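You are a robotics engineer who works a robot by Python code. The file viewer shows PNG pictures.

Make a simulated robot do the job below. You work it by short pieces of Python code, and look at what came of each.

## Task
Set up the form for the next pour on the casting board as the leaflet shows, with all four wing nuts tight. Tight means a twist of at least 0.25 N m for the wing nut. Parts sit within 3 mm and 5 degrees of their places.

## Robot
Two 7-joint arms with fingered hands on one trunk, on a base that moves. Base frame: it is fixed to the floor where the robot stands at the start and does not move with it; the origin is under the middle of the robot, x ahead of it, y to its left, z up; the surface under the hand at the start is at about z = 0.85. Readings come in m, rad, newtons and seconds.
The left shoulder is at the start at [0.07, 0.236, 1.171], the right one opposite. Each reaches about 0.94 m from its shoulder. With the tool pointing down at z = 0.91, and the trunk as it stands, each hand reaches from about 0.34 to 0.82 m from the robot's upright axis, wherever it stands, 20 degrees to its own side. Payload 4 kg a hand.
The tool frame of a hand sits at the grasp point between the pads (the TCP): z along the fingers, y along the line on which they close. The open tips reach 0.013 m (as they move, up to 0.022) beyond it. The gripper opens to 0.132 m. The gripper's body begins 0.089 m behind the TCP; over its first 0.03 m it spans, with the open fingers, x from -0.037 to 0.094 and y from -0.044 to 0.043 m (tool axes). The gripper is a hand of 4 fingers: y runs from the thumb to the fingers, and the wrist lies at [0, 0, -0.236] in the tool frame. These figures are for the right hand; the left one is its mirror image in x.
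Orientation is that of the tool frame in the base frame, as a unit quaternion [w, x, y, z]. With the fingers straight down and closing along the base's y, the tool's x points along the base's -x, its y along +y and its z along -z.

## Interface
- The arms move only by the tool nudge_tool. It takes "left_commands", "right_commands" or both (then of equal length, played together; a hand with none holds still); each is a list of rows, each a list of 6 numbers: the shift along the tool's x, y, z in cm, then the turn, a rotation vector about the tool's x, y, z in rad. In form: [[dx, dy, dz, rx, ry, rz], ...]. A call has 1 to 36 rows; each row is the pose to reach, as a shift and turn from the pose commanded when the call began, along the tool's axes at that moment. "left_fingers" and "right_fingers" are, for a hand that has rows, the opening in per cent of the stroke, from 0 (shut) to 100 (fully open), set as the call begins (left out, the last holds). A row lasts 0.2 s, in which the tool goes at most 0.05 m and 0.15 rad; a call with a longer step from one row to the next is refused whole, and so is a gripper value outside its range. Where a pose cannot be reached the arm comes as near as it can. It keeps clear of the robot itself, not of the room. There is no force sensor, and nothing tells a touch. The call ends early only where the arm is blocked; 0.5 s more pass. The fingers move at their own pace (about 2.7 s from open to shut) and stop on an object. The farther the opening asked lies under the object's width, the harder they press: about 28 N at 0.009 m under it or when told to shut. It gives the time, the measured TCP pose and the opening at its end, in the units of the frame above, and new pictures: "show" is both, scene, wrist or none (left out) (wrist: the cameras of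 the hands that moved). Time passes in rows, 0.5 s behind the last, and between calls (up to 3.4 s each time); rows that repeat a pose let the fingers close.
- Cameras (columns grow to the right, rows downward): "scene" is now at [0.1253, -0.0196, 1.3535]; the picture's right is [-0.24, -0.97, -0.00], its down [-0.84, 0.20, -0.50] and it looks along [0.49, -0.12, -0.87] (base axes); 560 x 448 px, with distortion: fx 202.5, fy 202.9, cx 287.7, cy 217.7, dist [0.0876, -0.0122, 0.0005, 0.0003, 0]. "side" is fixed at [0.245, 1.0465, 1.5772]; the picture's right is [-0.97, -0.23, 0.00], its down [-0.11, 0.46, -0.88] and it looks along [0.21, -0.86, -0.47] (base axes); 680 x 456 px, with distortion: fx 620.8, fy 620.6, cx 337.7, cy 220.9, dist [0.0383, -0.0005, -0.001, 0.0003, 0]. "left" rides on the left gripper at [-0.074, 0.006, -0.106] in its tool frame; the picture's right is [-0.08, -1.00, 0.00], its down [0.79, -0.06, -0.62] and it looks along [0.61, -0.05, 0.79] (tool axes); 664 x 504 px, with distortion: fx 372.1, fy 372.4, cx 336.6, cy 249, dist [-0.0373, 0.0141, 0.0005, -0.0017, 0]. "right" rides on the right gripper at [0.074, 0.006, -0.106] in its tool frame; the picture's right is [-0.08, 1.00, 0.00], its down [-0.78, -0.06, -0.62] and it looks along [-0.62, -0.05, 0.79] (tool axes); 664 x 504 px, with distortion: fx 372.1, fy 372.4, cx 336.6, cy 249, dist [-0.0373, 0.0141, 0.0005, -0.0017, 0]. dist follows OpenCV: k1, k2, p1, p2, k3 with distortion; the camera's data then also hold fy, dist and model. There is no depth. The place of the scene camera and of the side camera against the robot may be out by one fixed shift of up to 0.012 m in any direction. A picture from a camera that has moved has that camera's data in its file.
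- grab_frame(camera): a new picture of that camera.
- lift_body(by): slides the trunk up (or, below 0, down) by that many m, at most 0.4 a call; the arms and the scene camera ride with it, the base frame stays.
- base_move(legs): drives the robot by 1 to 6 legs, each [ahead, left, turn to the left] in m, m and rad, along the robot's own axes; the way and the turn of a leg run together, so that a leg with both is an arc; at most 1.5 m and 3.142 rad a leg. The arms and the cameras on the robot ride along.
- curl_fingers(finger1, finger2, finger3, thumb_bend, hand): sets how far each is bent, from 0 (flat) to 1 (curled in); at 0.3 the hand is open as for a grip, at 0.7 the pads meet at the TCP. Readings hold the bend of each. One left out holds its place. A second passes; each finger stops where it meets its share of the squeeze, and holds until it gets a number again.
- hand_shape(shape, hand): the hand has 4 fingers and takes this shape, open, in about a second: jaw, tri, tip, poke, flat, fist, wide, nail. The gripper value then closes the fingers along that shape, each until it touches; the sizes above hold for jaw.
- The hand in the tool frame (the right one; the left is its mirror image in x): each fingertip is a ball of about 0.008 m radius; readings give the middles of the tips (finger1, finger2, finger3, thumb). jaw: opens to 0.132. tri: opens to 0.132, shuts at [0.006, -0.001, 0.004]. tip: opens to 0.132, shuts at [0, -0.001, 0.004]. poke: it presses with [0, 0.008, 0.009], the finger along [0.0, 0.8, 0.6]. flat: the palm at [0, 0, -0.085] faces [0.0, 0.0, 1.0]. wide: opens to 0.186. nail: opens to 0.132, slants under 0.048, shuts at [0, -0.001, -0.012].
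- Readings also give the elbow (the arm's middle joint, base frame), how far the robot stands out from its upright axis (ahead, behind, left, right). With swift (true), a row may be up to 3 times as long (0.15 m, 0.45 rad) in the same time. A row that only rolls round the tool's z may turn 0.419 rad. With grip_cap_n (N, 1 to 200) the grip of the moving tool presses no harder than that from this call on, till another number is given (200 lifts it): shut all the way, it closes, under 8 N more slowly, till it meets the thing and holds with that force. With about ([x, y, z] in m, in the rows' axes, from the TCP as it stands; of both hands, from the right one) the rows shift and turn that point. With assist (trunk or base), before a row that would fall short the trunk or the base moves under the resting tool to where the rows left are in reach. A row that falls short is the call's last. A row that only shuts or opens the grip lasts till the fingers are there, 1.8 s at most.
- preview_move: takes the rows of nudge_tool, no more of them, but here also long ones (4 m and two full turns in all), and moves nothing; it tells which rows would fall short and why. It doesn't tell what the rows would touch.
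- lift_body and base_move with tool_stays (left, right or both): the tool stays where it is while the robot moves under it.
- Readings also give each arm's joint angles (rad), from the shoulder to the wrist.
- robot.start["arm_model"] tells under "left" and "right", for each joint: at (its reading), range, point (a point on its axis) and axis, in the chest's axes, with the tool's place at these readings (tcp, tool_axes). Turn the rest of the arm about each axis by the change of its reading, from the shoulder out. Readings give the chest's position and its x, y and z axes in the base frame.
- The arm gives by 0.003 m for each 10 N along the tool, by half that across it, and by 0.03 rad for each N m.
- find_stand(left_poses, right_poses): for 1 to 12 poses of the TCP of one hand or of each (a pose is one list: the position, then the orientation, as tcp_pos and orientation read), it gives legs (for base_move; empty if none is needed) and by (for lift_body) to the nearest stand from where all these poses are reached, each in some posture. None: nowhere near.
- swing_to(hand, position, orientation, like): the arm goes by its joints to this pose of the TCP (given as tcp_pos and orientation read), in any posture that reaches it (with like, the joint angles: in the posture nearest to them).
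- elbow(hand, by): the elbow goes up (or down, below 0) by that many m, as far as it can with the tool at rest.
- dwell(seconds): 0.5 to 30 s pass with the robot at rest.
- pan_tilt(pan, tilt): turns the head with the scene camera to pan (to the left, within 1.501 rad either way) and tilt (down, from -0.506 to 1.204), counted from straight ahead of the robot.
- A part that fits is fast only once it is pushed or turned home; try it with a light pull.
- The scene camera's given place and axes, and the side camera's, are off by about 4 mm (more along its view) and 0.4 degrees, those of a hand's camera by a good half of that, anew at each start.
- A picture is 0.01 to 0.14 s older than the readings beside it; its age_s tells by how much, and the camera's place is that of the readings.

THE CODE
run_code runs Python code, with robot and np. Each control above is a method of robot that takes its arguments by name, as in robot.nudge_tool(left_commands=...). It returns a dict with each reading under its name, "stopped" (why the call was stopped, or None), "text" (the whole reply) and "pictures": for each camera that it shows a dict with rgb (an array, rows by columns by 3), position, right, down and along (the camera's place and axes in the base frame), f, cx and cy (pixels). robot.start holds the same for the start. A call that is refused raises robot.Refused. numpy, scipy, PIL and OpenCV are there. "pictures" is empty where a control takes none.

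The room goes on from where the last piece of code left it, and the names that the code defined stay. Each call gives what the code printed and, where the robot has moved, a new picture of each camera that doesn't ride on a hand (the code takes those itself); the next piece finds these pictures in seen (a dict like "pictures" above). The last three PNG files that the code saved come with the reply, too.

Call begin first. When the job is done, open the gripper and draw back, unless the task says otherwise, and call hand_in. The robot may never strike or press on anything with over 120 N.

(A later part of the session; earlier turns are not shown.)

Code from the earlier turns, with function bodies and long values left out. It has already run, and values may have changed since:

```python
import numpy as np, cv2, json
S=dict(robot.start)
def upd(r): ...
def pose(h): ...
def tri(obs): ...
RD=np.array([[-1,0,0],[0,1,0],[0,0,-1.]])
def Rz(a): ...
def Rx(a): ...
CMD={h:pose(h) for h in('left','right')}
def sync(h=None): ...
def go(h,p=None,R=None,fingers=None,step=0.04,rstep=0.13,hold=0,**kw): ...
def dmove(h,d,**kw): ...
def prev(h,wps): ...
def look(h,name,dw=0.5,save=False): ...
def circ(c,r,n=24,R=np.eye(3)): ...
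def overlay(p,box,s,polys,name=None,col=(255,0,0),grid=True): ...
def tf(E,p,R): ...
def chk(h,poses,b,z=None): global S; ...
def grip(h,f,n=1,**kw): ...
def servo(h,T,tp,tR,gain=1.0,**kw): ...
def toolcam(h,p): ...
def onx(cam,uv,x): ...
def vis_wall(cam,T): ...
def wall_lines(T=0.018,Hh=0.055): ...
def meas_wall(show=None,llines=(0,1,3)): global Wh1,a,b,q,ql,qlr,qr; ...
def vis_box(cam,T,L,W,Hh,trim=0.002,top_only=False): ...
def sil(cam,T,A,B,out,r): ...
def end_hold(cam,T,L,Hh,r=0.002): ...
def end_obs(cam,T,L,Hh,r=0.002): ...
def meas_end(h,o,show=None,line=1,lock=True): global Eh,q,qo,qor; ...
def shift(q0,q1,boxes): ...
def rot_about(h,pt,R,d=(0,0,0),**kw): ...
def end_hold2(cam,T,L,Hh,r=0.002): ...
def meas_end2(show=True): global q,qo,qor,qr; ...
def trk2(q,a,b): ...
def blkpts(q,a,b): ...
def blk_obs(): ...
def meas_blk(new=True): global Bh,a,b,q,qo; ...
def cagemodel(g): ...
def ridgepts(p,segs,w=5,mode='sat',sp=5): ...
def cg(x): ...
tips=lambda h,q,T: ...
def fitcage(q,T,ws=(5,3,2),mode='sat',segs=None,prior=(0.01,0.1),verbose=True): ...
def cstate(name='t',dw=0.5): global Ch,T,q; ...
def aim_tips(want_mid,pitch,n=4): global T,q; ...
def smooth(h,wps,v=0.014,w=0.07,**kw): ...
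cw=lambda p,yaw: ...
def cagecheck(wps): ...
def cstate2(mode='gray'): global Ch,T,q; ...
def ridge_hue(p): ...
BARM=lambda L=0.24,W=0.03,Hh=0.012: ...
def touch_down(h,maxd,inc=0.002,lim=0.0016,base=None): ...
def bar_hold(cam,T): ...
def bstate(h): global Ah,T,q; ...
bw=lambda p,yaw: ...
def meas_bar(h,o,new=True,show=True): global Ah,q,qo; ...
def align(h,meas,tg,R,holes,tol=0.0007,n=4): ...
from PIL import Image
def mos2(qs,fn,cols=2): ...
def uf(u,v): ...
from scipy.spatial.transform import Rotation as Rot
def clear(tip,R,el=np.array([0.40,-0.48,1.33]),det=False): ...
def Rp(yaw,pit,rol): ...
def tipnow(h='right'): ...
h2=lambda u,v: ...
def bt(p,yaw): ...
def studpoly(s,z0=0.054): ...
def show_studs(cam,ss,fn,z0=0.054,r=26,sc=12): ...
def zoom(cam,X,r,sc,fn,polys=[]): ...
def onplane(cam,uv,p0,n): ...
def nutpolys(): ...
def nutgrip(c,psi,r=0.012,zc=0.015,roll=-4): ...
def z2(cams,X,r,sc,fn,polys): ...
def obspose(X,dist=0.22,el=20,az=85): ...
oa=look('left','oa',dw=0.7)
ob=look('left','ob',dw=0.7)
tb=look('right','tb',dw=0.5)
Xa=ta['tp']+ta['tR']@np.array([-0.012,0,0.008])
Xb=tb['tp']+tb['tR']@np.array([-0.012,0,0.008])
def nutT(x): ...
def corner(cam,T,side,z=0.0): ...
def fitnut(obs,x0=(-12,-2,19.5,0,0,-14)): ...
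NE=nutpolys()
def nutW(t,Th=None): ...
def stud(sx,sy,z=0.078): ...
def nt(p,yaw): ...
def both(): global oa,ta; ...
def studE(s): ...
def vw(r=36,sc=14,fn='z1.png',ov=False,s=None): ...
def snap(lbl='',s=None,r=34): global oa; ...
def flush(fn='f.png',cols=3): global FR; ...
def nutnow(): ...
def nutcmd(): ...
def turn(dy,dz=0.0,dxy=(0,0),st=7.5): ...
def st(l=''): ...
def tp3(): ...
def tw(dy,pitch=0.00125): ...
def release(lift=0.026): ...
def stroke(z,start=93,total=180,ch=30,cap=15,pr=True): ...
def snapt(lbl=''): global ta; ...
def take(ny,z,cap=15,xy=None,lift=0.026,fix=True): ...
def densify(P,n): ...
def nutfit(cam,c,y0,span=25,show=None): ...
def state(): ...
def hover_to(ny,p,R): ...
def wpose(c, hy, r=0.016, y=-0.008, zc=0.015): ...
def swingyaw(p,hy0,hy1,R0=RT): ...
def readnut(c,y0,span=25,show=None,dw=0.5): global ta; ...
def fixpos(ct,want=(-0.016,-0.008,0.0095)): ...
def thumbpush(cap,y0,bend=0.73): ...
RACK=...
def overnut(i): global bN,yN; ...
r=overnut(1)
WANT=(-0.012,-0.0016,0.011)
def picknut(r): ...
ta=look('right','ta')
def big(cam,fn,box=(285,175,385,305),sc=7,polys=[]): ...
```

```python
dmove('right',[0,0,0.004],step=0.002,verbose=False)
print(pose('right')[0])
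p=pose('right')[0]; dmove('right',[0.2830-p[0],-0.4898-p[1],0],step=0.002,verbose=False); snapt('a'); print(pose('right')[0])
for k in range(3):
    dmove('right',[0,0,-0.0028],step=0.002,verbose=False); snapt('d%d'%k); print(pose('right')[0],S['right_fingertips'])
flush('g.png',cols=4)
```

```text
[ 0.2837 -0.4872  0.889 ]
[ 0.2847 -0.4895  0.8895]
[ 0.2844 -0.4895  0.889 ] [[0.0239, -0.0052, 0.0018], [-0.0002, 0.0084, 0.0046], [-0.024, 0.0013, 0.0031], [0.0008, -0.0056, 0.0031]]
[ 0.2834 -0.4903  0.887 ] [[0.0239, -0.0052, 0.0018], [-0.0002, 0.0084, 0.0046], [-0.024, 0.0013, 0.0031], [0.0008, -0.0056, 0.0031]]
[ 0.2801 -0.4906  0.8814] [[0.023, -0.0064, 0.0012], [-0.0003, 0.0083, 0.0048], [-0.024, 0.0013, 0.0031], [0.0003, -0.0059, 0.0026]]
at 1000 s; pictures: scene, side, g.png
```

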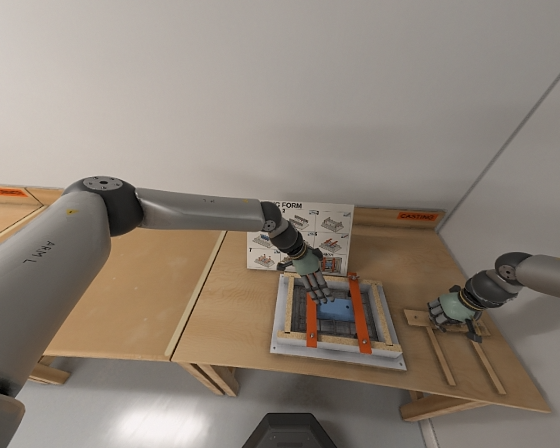

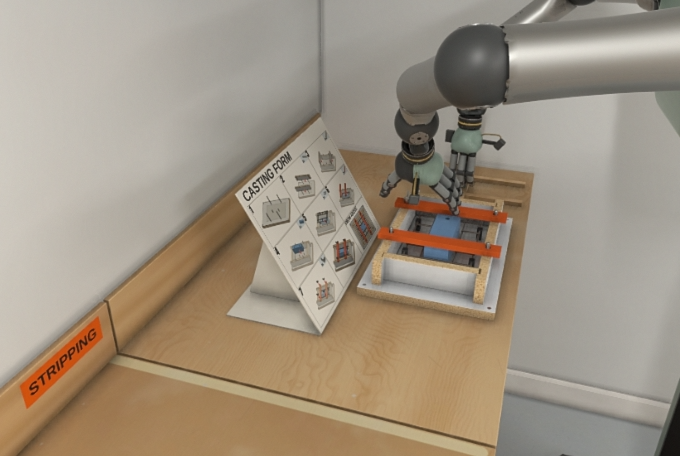

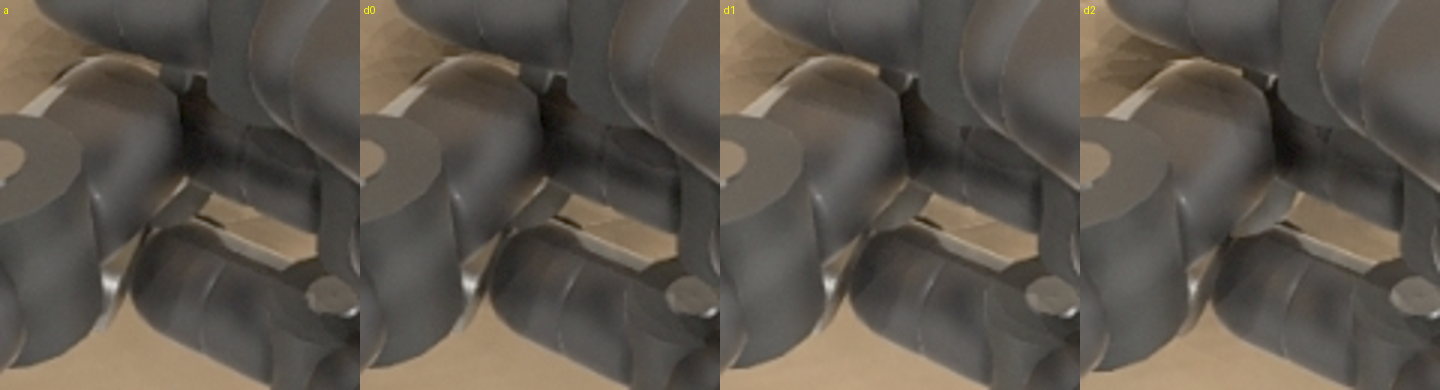

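```python
ta=look('right','ta')
Tn=(np.array([0.2942,-0.4930,0.8625]),Rz(-35))
big(ta,'z1.png',box=(270,165,400,310),sc=7)
big(ta,'z2.png',box=(270,165,400,310),sc=5,polys=tf(NE,*Tn)+[circ(Tn[0]+np.array([0,0,0.0085]),0.002)])
X=np.array([0.294,-0.493,0.875])
for dist,el,az in [(0.30,35,85),(0.33,32,70),(0.3,30,120),(0.36,28,60)]:
    pO,RO=obspose(X,dist,el,az); print(dist,el,az,np.round(pO,3),prev('left',[(pO,RO)])['text'][:200])
```

```text
left hand would fall short: row 1 (row 1: joint 2 at its end (1 is at the shoulder); short by 0.059 m and 0.07 rad; no clear posture reaches the last pose from here; it does with the base 0.0 m ahead and -0.1 to the left; it does with the tool turned by [-0.209, -0.14, 0.052] rad about the base axes; with assist the robot looks for a place from which the rows are in reach)
left fingertips at the last pose, as now bent (base frame): [[0.234, -0.315, 0.955], [0.23, -0.337, 0.962], [0.226, -0.358, 0.968], [0.378, -0.361, 0.963]]
0.3 35 85 [ 0.303 -0.347  0.968] left hand would fall short: row 1 (row 1: joint 2 at its end (1 is at the shoulder); short by 0.059 m and 0.07 rad; no clear posture reaches the last pose from here; it does with the base 0.0 m ahead 
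left hand would fall short: row 1 (row 1: joint 2 at its end (1 is at the shoulder); short by 0.056 m and 0.105 rad; no clear posture reaches the last pose from here; it does with the base 0.0 m ahead and -0.1 to the left; it does with the tool turned by [-0.209, -0.454, 0.175] rad about the base axes; with assist the robot looks for a place from which the rows are in reach)
left fingertips at the last pose, as now bent (base frame): [[0.291, -0.278, 0.962], [0.283, -0.297, 0.97], [0.274, -0.317, 0.978], [0.419, -0.359, 0.971]]
0.33 32 70 [ 0.351 -0.326  0.976] left hand would fall short: row 1 (row 1: joint 2 at its end (1 is at the shoulder); short by 0.056 m and 0.105 rad; no clear posture reaches the last pose from here; it does with the base 0.0 m ahead
left hand would fall short: row 1 (row 1: the arm would meet the robot's body; short by 0.052 m and 0.087 rad; no clear posture reaches the last pose from here; it does with the base -0.071 m ahead and -0.071 to the left; it does with the tool turned by [-0.244, -0.105, 0.0] rad about the base axes; with assist the robot looks for a place from which the rows are in reach)
left fingertips at the last pose, as now bent (base frame): [[0.139, -0.377, 0.94], [0.148, -0.396, 0.948], [0.157, -0.415, 0.957], [0.283, -0.331, 0.95]]
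0.3 30 120 [ 0.214 -0.362  0.955] left hand would fall short: row 1 (row 1: the arm would meet the robot's body; short by 0.052 m and 0.087 rad; no clear posture reaches the last pose from here; it does with the base -0.071 m ahead an
left hand would fall short: row 1 (row 1: joint 2 at its end (1 is at the shoulder); short by 0.063 m and 0.175 rad; no clear posture reaches the last pose from here; it does with the base 0.071 m ahead and -0.071 to the left; it does with the tool turned by [-0.279, -0.401, 0.209] rad about the base axes; with assist the robot looks for a place from which the rows are in reach)
left fingertips at the last pose, as now bent (base frame): [[0.345, -0.252, 0.962], [0.333, -0.27, 0.972], [0.321, -0.287, 0.981], [0.457, -0.354, 0.973]]
0.36 28 60 [ 0.395 -0.31   0.977] left hand would fall short: row 1 (row 1: joint 2 at its end (1 is at the shoulder); short by 0.063 m and 0.175 rad; no clear posture reaches the last pose from here; it does with the base 0.071 m ahe
at 1000 s; pictures: scene, side, z1.png, z2.png
```

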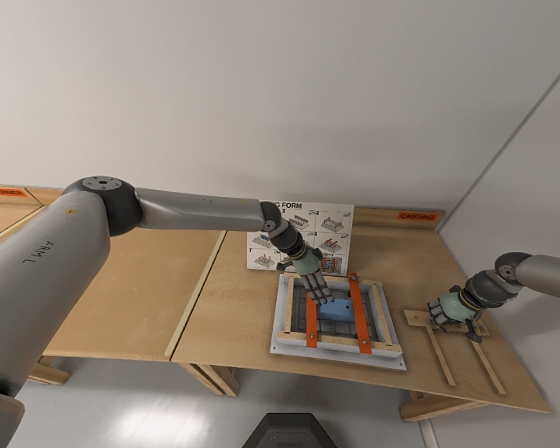

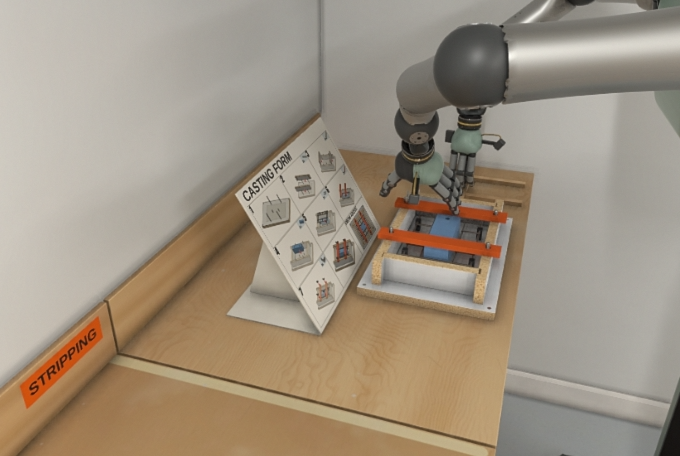

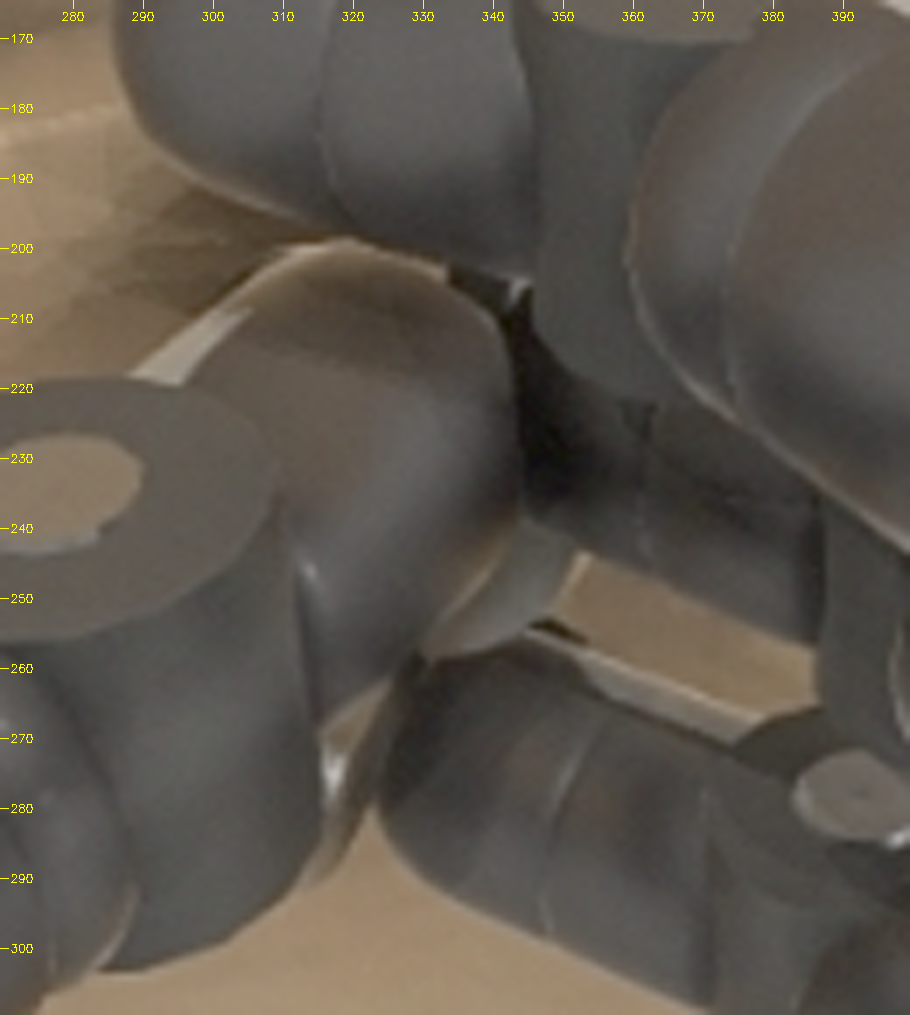

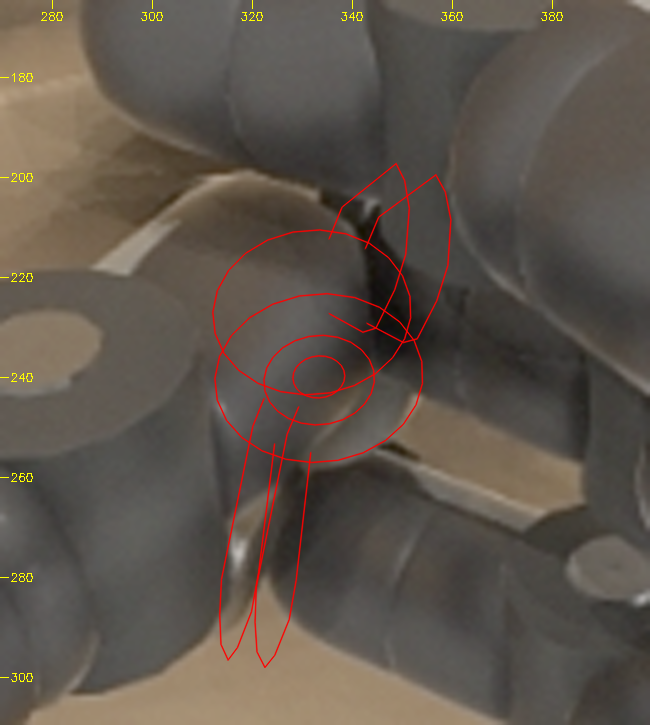

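```python
grip('right',16,n=2)
snapt('open')
dmove('right',[0,0,0.022],step=0.005,verbose=False)
snapt('up'); flush('g.png')
r=readnut(bN,-25,span=30,show='z1.png'); print(r)
```

```text
grip None 0.0218 [0.64, 0.64, 0.64, 0.63] [[22.5, 17.8, 5.0], [-0.7, 18.2, 5.4], [-22.4, 18.7, 5.0], [-0.2, -21.4, 3.9]] (array([ 1.6, -0.7, -2.2]), array([ 0.14, -0.09, -0.02]))
(array([ 0.2923, -0.496 ,  0.8625]), np.float64(-20.177724205176), np.float64(1.8151693293677114), array([-0.0083, -0.0056,  0.0308]))
at 1005 s; pictures: scene, side, g.png, z1.png
```

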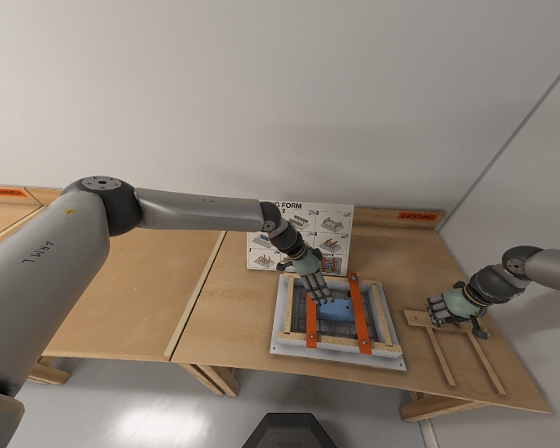

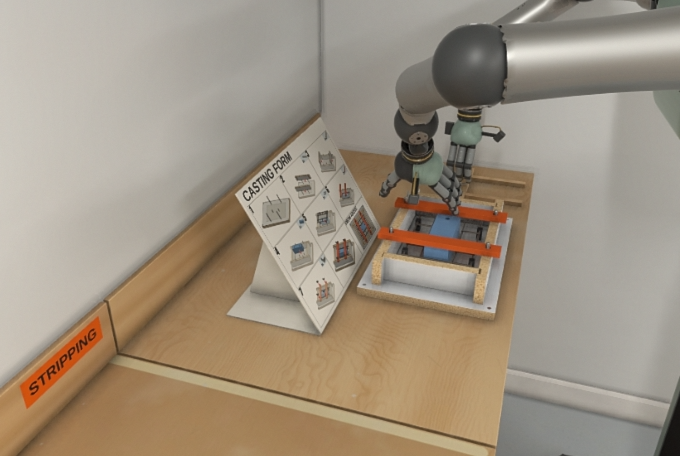

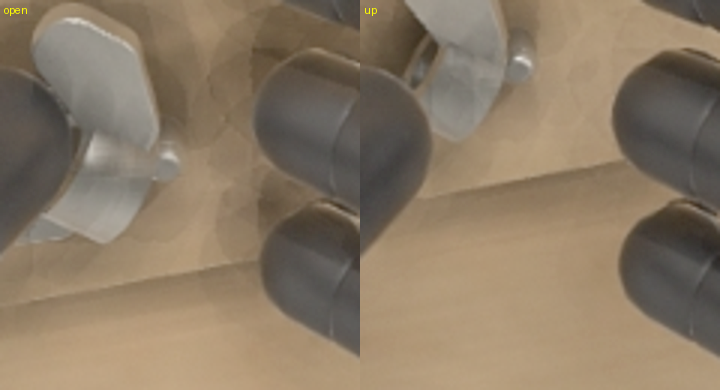

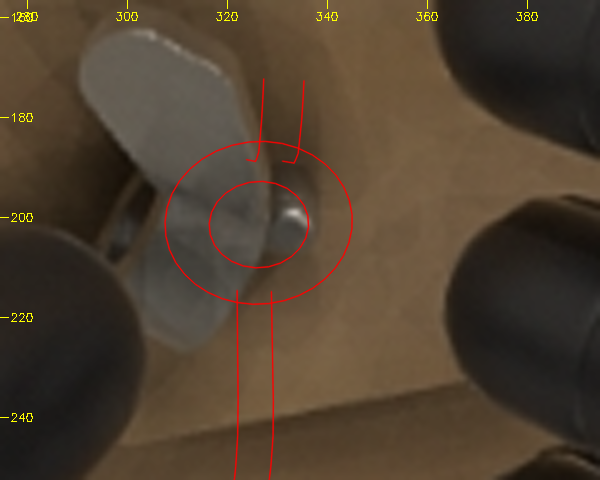

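```python
go('right',np.array([0.29,-0.50,0.925]),Rz(-5)@RD,fingers=70,hold=4)
v1=look('right','v1x',dw=0.7)
go('right',np.array([0.292,-0.515,0.925]),Rz(85)@RD,rstep=0.14)
v2=look('right','v2x',dw=0.7)
X=np.array([0.293,-0.503,0.87])
def bz(cam,X,r,sc,fn,polys=[]):
    c=dict(cam); c['rgb']=np.clip(255*(cam['rgb']/255.)**0.75*1.1,0,255).astype(np.uint8)
    zoom(c,X,r,sc,fn,polys)
bz(v1,X,70,8,'z1.png'); bz(v2,X,70,8,'z2.png')
```

```text
right at [0.29, -0.501, 0.9252] err [ 0.  -1.   0.2] [-0.11  0.    0.19] w 0.0866 t 1006.7
right at [0.2933, -0.5161, 0.9251] err [ 1.3 -1.1  0.1] [ 0.07 -0.25  0.22] w 0.0913 t 1010.2
at 1011 s; pictures: scene, side, z1.png, z2.png
```

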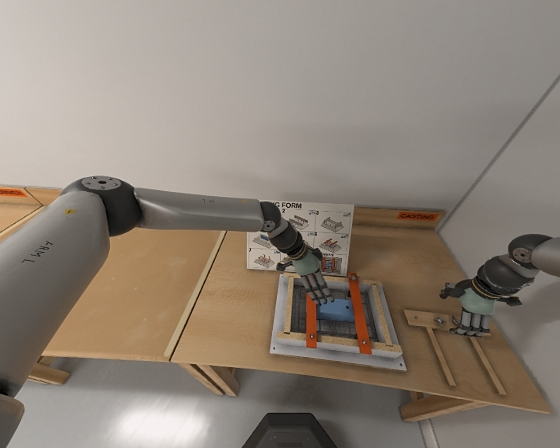

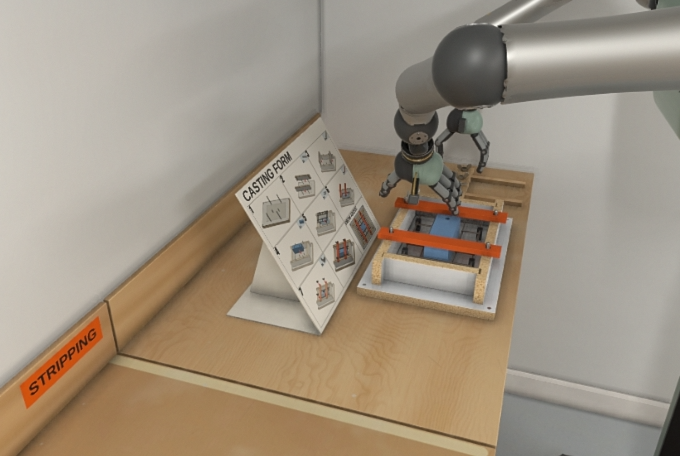

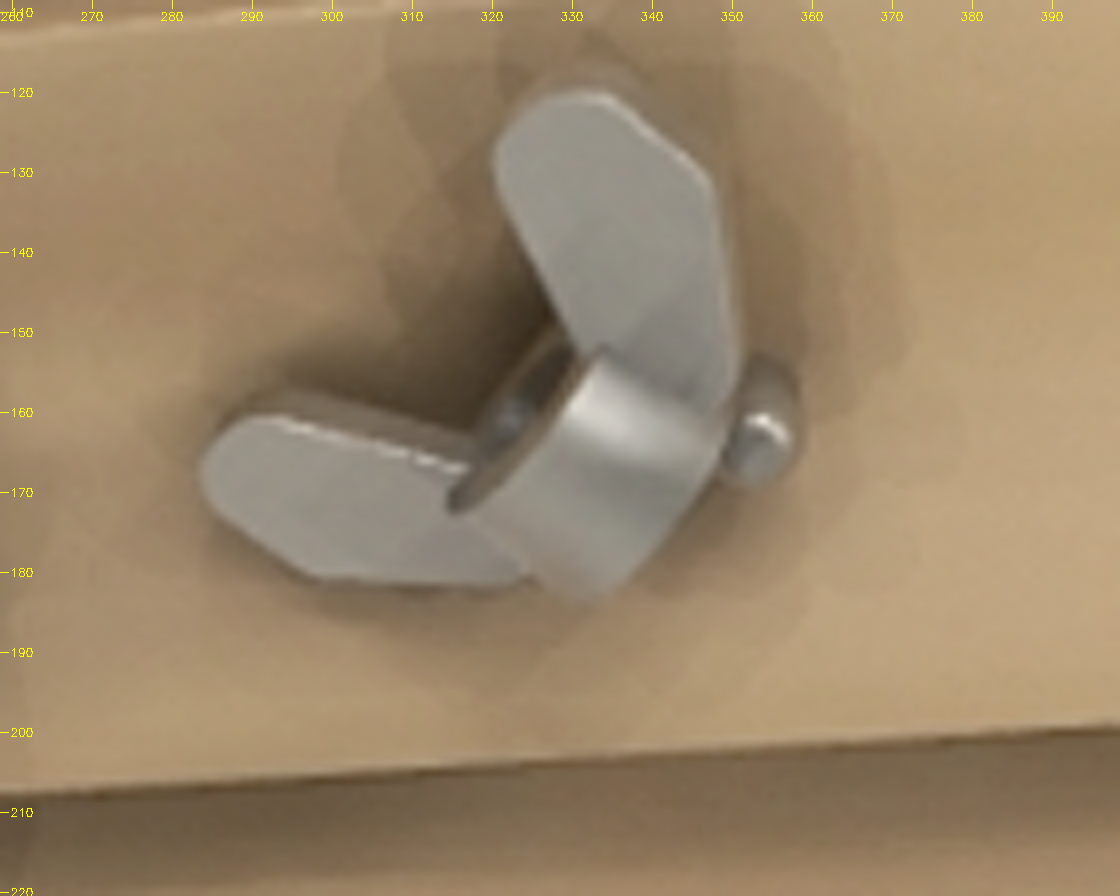

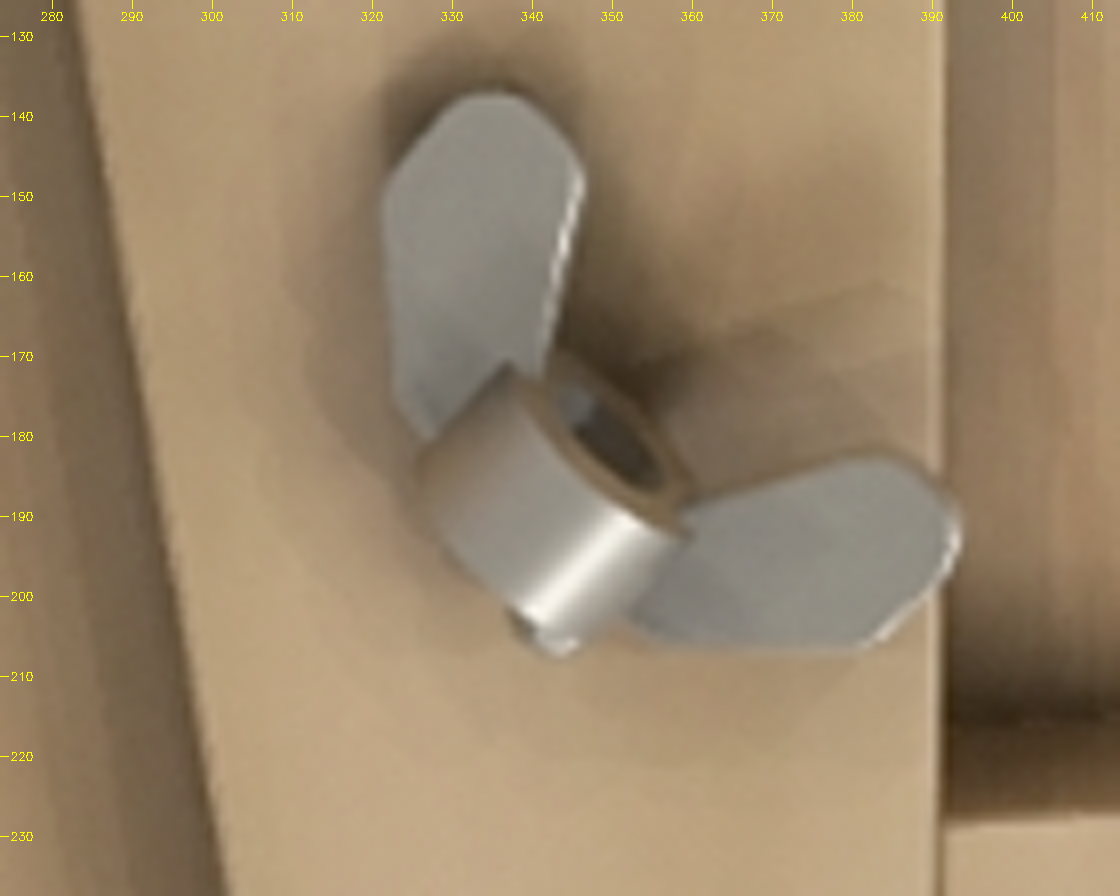

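```python
pts={'Pc':((347,131),(381.5,206.5),(20.3,10.5)),'Qc':((297,180),(321.3,150),(-20.3,10.5)),'Pr':((351,153),(356,206.5),(11,1.5)),'Qr':((322,182),(322.8,175.5),(-11,1.5)),
     'Pi':((320.3,128),(381,182),(13,21)),'Qi':((292,160.5),(346.5,148),(-13,21)),'Pb':((333.5,151.7),(360,192.5),(7.9,9)),'Qb':((316,172.3),(337,171),(-7.9,9))}
Wp=[];Mp=[]
for k,(a,b,m) in pts.items():
    X_,e=tri([(v1,a),(v2,b)]); print(k,np.round(X_,4),e); Wp.append(X_); Mp.append((m[0]/1000,0,m[1]/1000))
Wp=np.array(Wp);Mp=np.array(Mp)
Rk,_=Rot.align_vectors(Wp-Wp.mean(0),Mp-Mp.mean(0)); Rk=Rk.as_matrix(); pk=Wp.mean(0)-Rk@Mp.mean(0)
print(pk,Rk.round(3),np.round((Mp@Rk.T+pk-Wp)*1000,1))
up=Rk[:,1]*np.sign(Rk[2,1]); pk=pk-0.0015*up
TL=(pk,Rk)
bz(v1,X,60,5,'z1.png',tf(NE,*TL)); bz(v2,X,60,5,'z2.png',tf(NE,*TL))
upd(robot.hand_shape(shape='tip',hand='right')); print(S['right_fingertips'],S['right_bend'])
```

```text
Pc [ 0.2761 -0.492   0.8771] [[1.4, 1.8], [1.4, -1.3]]
Qc [ 0.3008 -0.5203  0.866 ] [[1.2, 1.5], [1.4, -1.4]]
Pr [ 0.2882 -0.4917  0.8731] [[1.7, 2.2], [1.8, -1.7]]
Qr [ 0.3025 -0.5082  0.8681] [[0.8, 1.1], [1.0, -1.0]]
Pi [ 0.2747 -0.5032  0.873 ] [[1.8, 2.3], [1.9, -1.7]]
Qi [ 0.2891 -0.5201  0.868 ] [[0.9, 1.0], [1.0, -0.9]]
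Pb [ 0.2856 -0.4994  0.874 ] [[1.2, 1.5], [1.3, -1.2]]
Qb [ 0.2955 -0.51    0.87  ] [[0.2, 0.3], [0.3, -0.3]]
[ 0.297  -0.4987  0.8713] [[-0.634 -0.157 -0.757]
 [ 0.729  0.207 -0.653]
 [ 0.259 -0.966 -0.017]] [[ 0.1  1.1 -0.7]
 [ 1.2 -0.1 -0.1]
 [ 0.7 -0.1  1.1]
 [ 0.4  0.4  0.3]
 [-1.8  0.2  1.3]
 [ 0.2 -1.9 -0.4]
 [-0.4  0.6 -0.8]
 [-0.3 -0.4 -0.9]]
[[0.0229, 0.1007, -0.0112], [-0.0006, 0.0743, 0.0054], [-0.023, 0.1006, -0.0112], [0.0001, -0.0729, 0.0038]] [0.02, 0.3, 0.02, 0.31]
at 1012 s; pictures: scene, side, z1.png, z2.png
```

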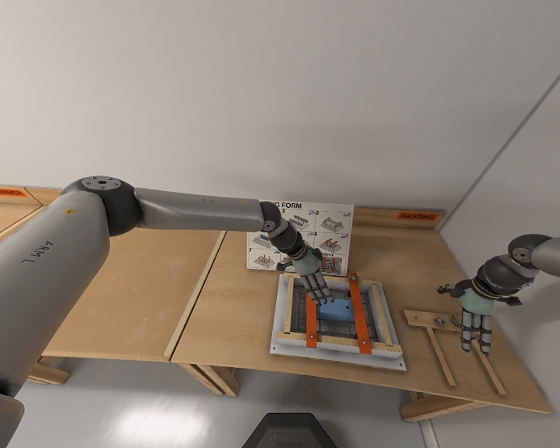

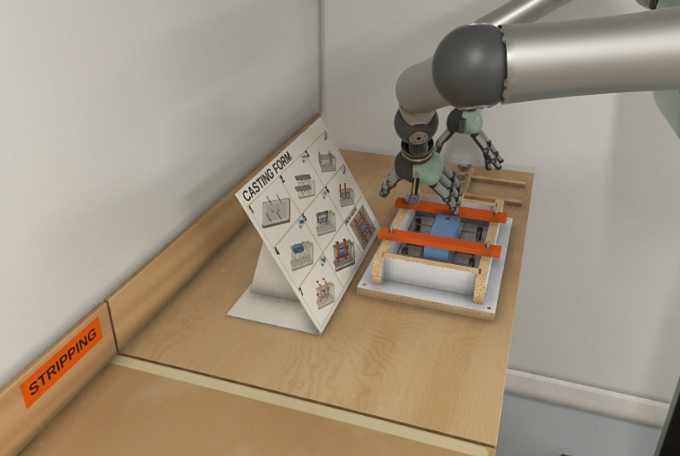

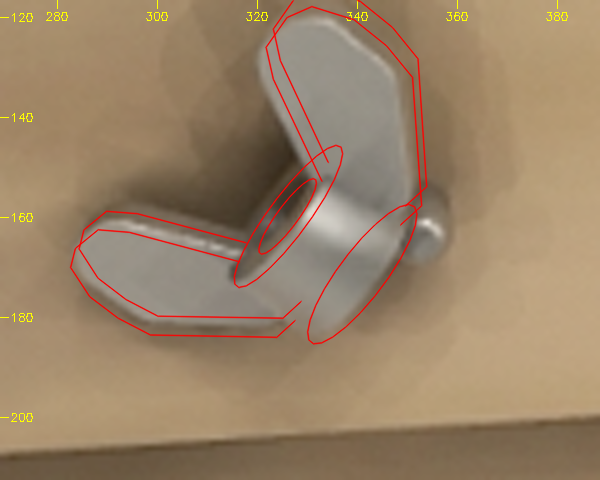

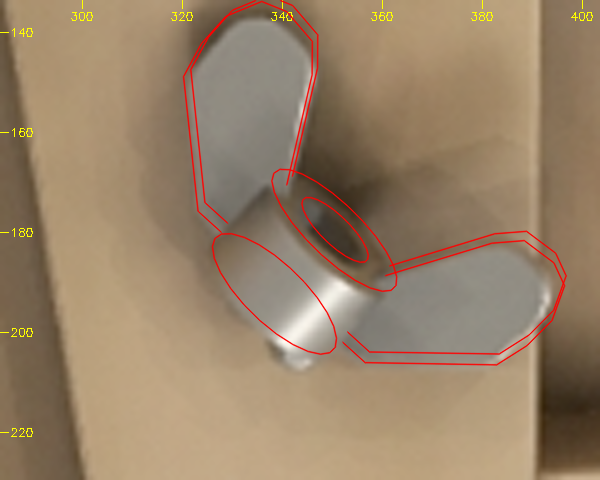

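```python
upd(robot.nudge_tool(right_commands=[[0]*6]*2,right_fingers=14,grip_cap_n=15))
print(S['right_fingertips'],S['right_gripper_width'])
sync('right')
bN,yN=RACK[2]
go('right',np.array([0.28,-0.54,0.94]),Rz(4)@RD@Rx(-4),rstep=0.14)
pg,Rg=nutgrip(bN,yN,r=0.014,zc=0.0145)
go('right',pg+np.array([0,0,0.022]),Rg,step=0.012)
r=readnut(bN,yN,span=12,show='z1.png'); print(r,S['right_elbow'])
Image.fromarray(ta['rgb']).save('t.png')
```

```text
[[0.0226, 0.1002, -0.0109], [0.0, 0.0173, 0.0047], [-0.0233, 0.0995, -0.0091], [0.0005, -0.0185, 0.0038]] 0.018
right at [0.2797, -0.5395, 0.9382] err [-0.3  0.5 -1.8] [-0.1   0.09 -0.21] w 0.018 t 1017.8
right at [0.2753, -0.5519, 0.9027] err [ 0.3  1.1 -1. ] [-0.11  0.2   0.01] w 0.018 t 1019.0
(array([ 0.2887, -0.5533,  0.8625]), np.float64(2.9314991746798245), np.float64(4.049741020068107), array([-0.0138, -0.0045,  0.0313])) [0.0399, -0.5623, 1.3807]
at 1019 s; pictures: scene, side, z1.png, t.png
```

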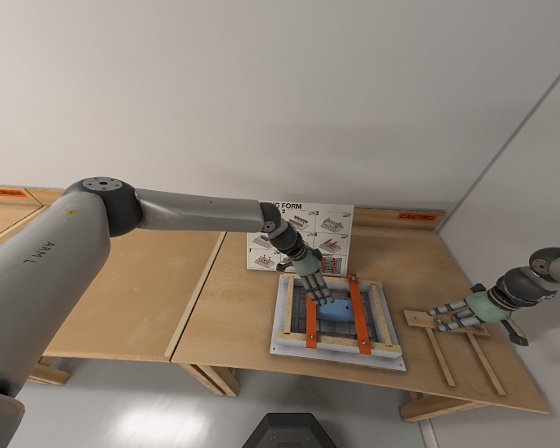

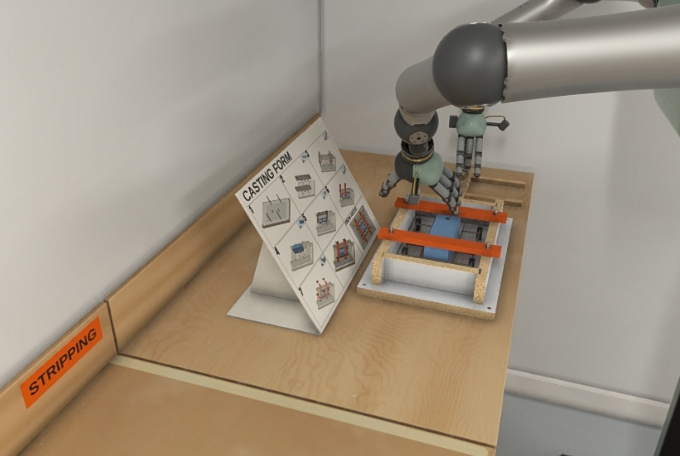

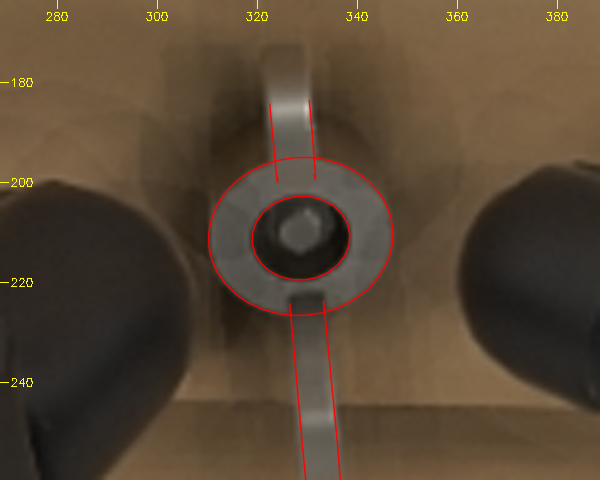

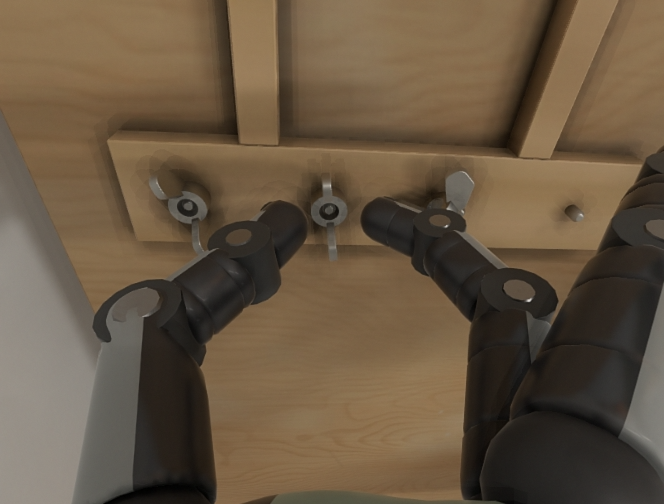

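```python
WANT=np.array([-0.0142,-0.0014,0.009])
def seat(r,n=7):
    fixpos(r[3],WANT+np.array([0,0,0.002]))
    for k in range(n):
        r=readnut(bN,yN,span=12); e=r[3]-WANT; print('  in tool',np.round(r[3]*1000,1),round(r[1],1),np.round(pose('right')[0],4))
        if abs(e[0])<0.0014 and abs(e[1])<0.0015 and abs(e[2])<0.0014: return True
        dmove('right',0.6*pose('right')[1]@e,verbose=False)
    return False
ok=seat(r); print(ok)
snapt('pre')
if ok:
    grip('right',0,n=2,grip_cap_n=15); snapt('grip')
    dmove('right',[0,0,0.004],step=0.002,verbose=False); snapt('4mm'); print(S['right_fingertips'])
flush('g.png')
```

```text
in tool [-15.    0.7  11.9] 3.2 [ 0.2749 -0.5555  0.8834]
  in tool [-14.1   0.7   9.3] 3.3 [ 0.2744 -0.5542  0.8808]
  in tool [-15.6  -2.1   9.2] 3.2 [ 0.2745 -0.5529  0.8809]
True
grip None 0.0 [0.11, 0.71, 0.08, 0.71] [[23.3, 92.3, -3.2], [-0.3, 6.4, 4.6], [-22.8, 95.8, -6.2], [0.9, -8.7, 2.7]] (array([-0.2, -0.9, -0.7]), array([-0.11,  0.32, -0.1 ]))
[[0.023, 0.0781, 0.0025], [-0.0003, 0.0064, 0.0046], [-0.0228, 0.0784, 0.0029], [0.0009, -0.0087, 0.0027]]
at 1027 s; pictures: scene, side, g.png
```

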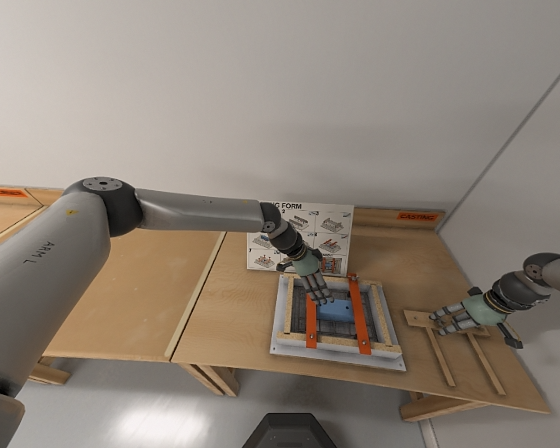

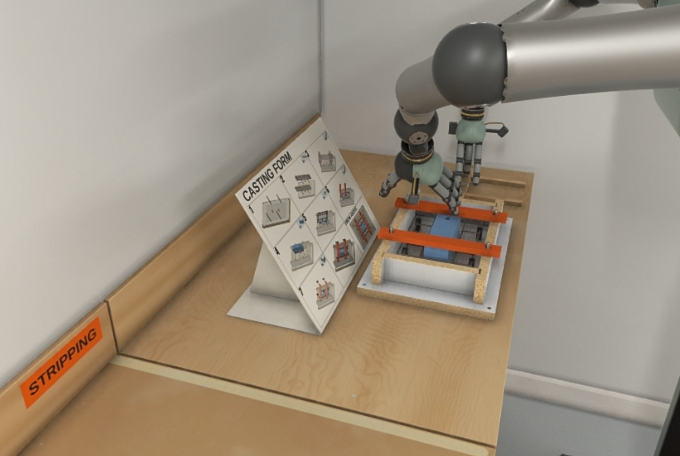

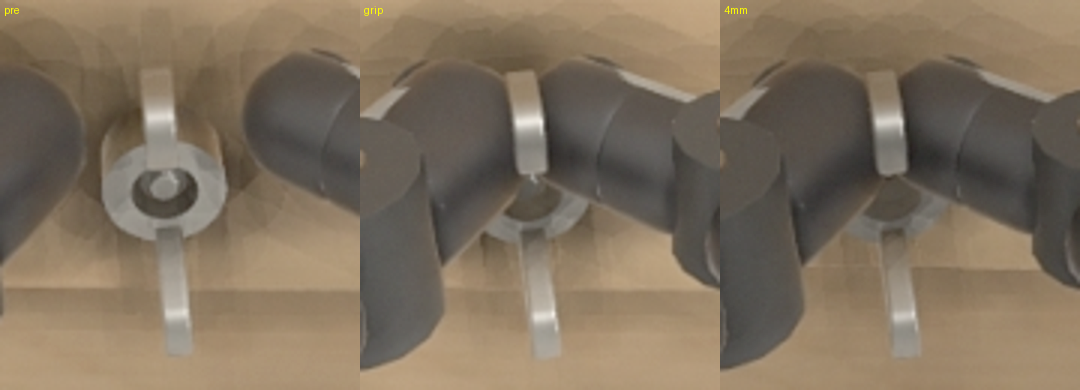

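```python
dmove('right',[0,0,0.012],step=0.004,verbose=False)
dmove('right',[0,0,0.04],step=0.008,verbose=False)
print(S['right_fingertips'])
smooth('right',[(np.array([0.29,-0.45,1.0]),Rz(45)@RD@Rx(-4)),(np.array([0.30,-0.34,1.05]),Rz(85)@RD@Rx(-4))],v=0.02,w=0.1)
Xo=np.array([0.30,-0.325,0.963])
pO,RO=obspose(Xo,0.235,18); pO=pO+np.array([0,0.005,0.008])
print(prev('left',[(pO,RO)])['text'][:200])
go('left',pO,RO)
def wallviews():
    global oa,ta,ob,tb,Xa,Xb
    oa=look('left','oa',dw=0.7); ta=look('right','ta',dw=0.5)
    go('right',CMD['right'][0],Rz(175)@RD@Rx(-4),rstep=0.12)
    ob=look('left','ob',dw=0.7); tb=look('right','tb',dw=0.5)
    print(S['right_fingertips'],S['right_joint angles'])
    Xa=ta['tp']+ta['tR']@np.array([-0.014,0,0.008]); Xb=tb['tp']+tb['tR']@np.array([-0.014,0,0.008])
    zoom(oa,Xa,40,12,'z1.png'); zoom(ob,Xb,40,12,'z2.png')
wallviews()
```

```text
[[0.023, 0.0781, 0.0025], [-0.0003, 0.0064, 0.0046], [-0.0228, 0.0784, 0.0029], [0.0009, -0.0087, 0.0027]]
right at [0.3008, -0.3407, 1.0518] err [ 0.8 -0.7  1.8] [-0.34  0.24 -0.42] w 0.0 t 1033.9
every row is in reach
left fingertips at the last pose, as now bent (base frame): [[0.234, -0.187, 0.978], [0.23, -0.206, 0.991], [0.227, -0.225, 1.004], [0.379, -0.23, 0.993]]
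every row is in reach
left fingertips at the last pose, as now bent (base frame): [[0.234, -0.187, 0.978], [0.23, -0.206, 0.991], [0.227, -0.225, 1.004], [0.379, -0.23, 0.993]]
left at [0.3069, -0.2149, 0.994] err [ 2.7  0.1 -2.8] [-0.07  0.    0.34] w 0.1321 t 1035.3
right at [0.3004, -0.3396, 1.0502] err [0.4 0.4 0.2] [-0.35  0.29 -0.29] w 0.0 t 1039.7
[[0.0227, 0.0783, 0.005], [-0.0003, 0.0064, 0.0046], [-0.0228, 0.0784, 0.0029], [0.0009, -0.0087, 0.0027]] [1.936, 0.998, -2.192, 2.037, -1.276, 0.002, -2.061]
at 1041 s; pictures: scene, side, z1.png, z2.png
```

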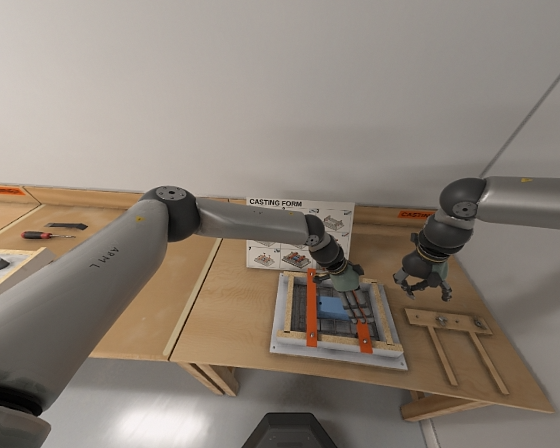

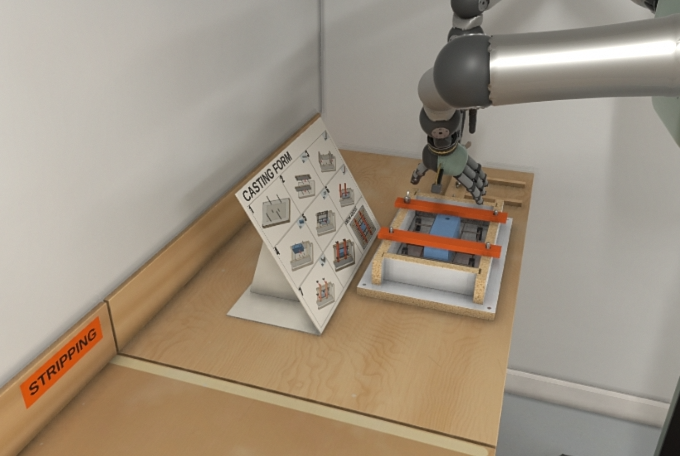

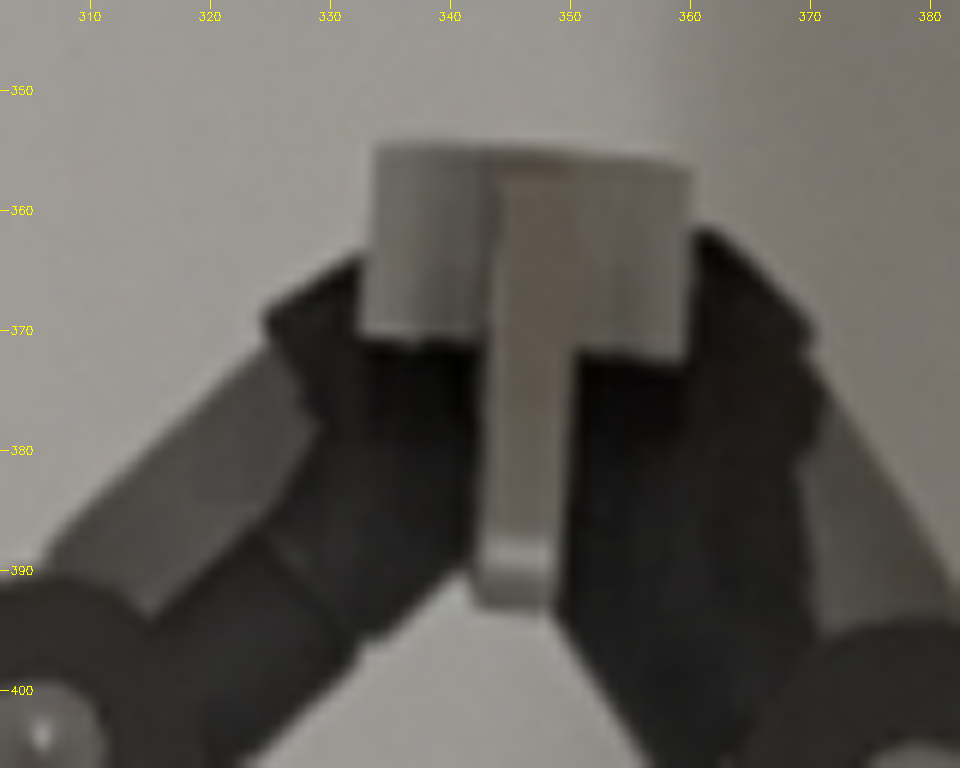

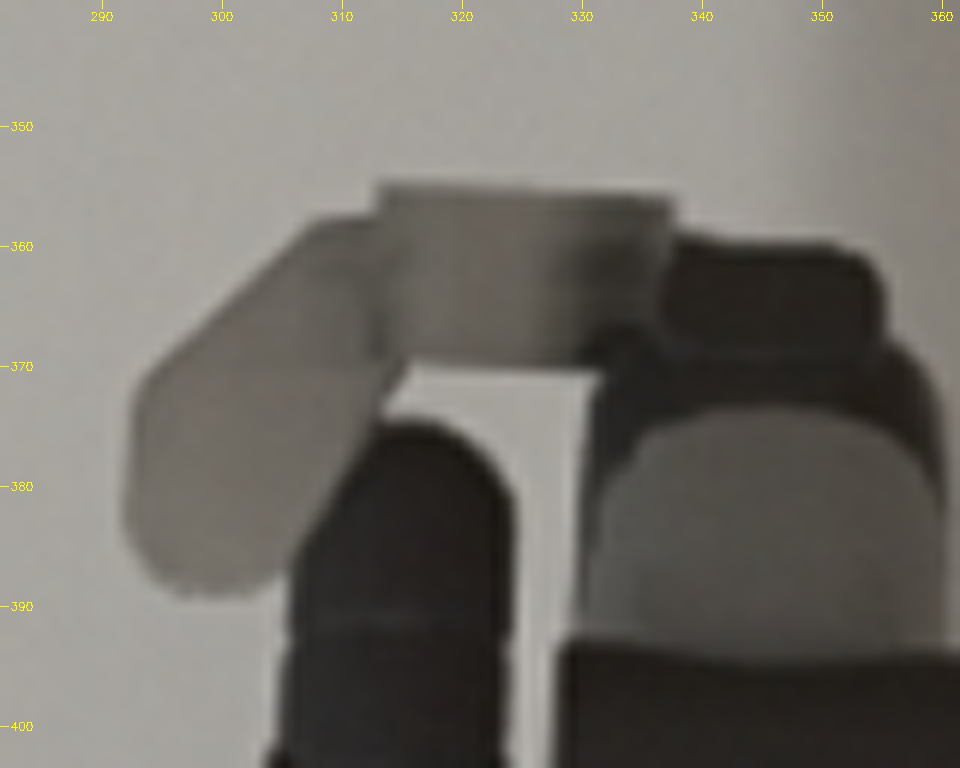

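```python
WO=np.array([(8,1.5),(11,1.5),(20,10.5),(20.2,14),(20.1,17.5),(18.8,20.3),(16.5,21.3),(13.5,21),(11.5,19),(6.4,9.3)])/1000; NE=nutpolys()
obs=[(oa,ta,[('c',-1,(333.8,354.5),(1,1)),('c',1,(360.3,356.4),(1,1)),('p',(16.5,0,21.3),(345.3,393.4),(1,0.3)),('p',(11,0,1.5),(347.2,357.5),(1,0.2))]),
     (ob,tb,[('c',-1,(313,354.5),(1,1)),('c',1,(338,356),(1,1)),('p',(11,0,1.5),(307.6,357.5),(0.5,1)),('p',(20,0,10.5),(292.8,372),(0.7,0.5))])]
Nh=fitnut(obs,x0=(-14,-2,19,-3,0,0)); print(nutW(tb)[1][:,2])
cc,yy,ss=nutfit(tb,nutW(tb)[0],175,8); print('own cam',np.round(tb['tR'].T@(cc-tb['tp'])*1000,1),yy,Rot.from_matrix(nutW(tb)[1]).as_euler('xyz',degrees=True))
big(tb,'z2.png',polys=tf(NE,*nutW(tb)))
s1=stud(-1,-1)+np.array([0.0003,0,0])
pO,RO=obspose(s1,0.225,20,az=78); print(pO,s1)
print(prev('left',[(pO+np.array([0.03,0.0,0.03]),RO),(pO,RO)])['text'][:300])
print(prev('right',[nt(s1+np.array([0,0,0.03]),175),nt(s1+np.array([0,0,-0.01]),170),nt(s1+np.array([0,0,-0.01]),90),nt(s1+np.array([0,0,-0.01]),0),nt(s1+np.array([0,0,-0.01]),-50)])['text'][:400])
chk('right',[nt(s1,y) for y in (175,90,0,-50,-80)],(-0.15,0,0))
```

```text
[-12.41  -2.28  18.8   -5.64  -1.28  -0.17] [-0.1  1.3 -0.2  1.2 -0.   0.9  0.   0.3 -0.2 -0.4  0.1 -1.5  0.2 -1.   0.1 -0.4]
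[ 0.0245 -0.0265  0.9993]
own cam [-15.1  -1.   18.9] 167.59935416232932 [ -1.3757  -1.5437 174.3925]
[ 0.2126 -0.1193  0.972 ] [ 0.1976 -0.2128  0.946 ]
every row is in reach
left fingertips at the last pose, as now bent (base frame): [[0.146, -0.082, 0.954], [0.14, -0.101, 0.966], [0.135, -0.12, 0.978], [0.284, -0.143, 0.967]]
every row is in reach
left fingertips at the last pose, as now bent (base frame): [[0.146, -0.082, 0.954], [0.14, -0.101, 0.966], [0.135, -0.12, 0.978], [0.284, -0.143, 0.967]]
right hand would fall short: row 5 (row 5: joint 3, 7 at its end (1 is at the shoulder); short by 0.001 m and 0.873 rad; another posture of the arm reaches the last pose; with assist the robot looks for a place from which the rows are in reach)
right fingertips at the last pose, as now bent (base frame): [[0.236, -0.135, 0.958], [0.196, -0.198, 0.95], [0.265, -0.17, 0.958], [0.185, -0.208, 0.95]]
right hand would fall short: row 5 (row 5: joint 3, 7 at its end (1 is at the shoulder); short by 0.001 m and 0.873 rad; another posture of the arm reaches the last pose; with assist the robot looks for a place from which the rows are in reach)
right fingertips at the last pose, as now bent (base frame): [[0.236, -0.135, 0.958], [0.196, -0.198, 0.95], [0.265, -0.17, 0.958], [0.185, -0.208, 0.95]]
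(-0.15, 0, 0) [(0.21, 2.2, -1.6), (0.22, 2.2, -0.3), (0.23, 2.3, 1.2), (0.19, 2.3, 2.2), (0.19, 2.3, 2.8)] [-0.47, -0.49, -0.51, -0.5, -0.5]
at 1041 s; pictures: scene, side, z2.png
```

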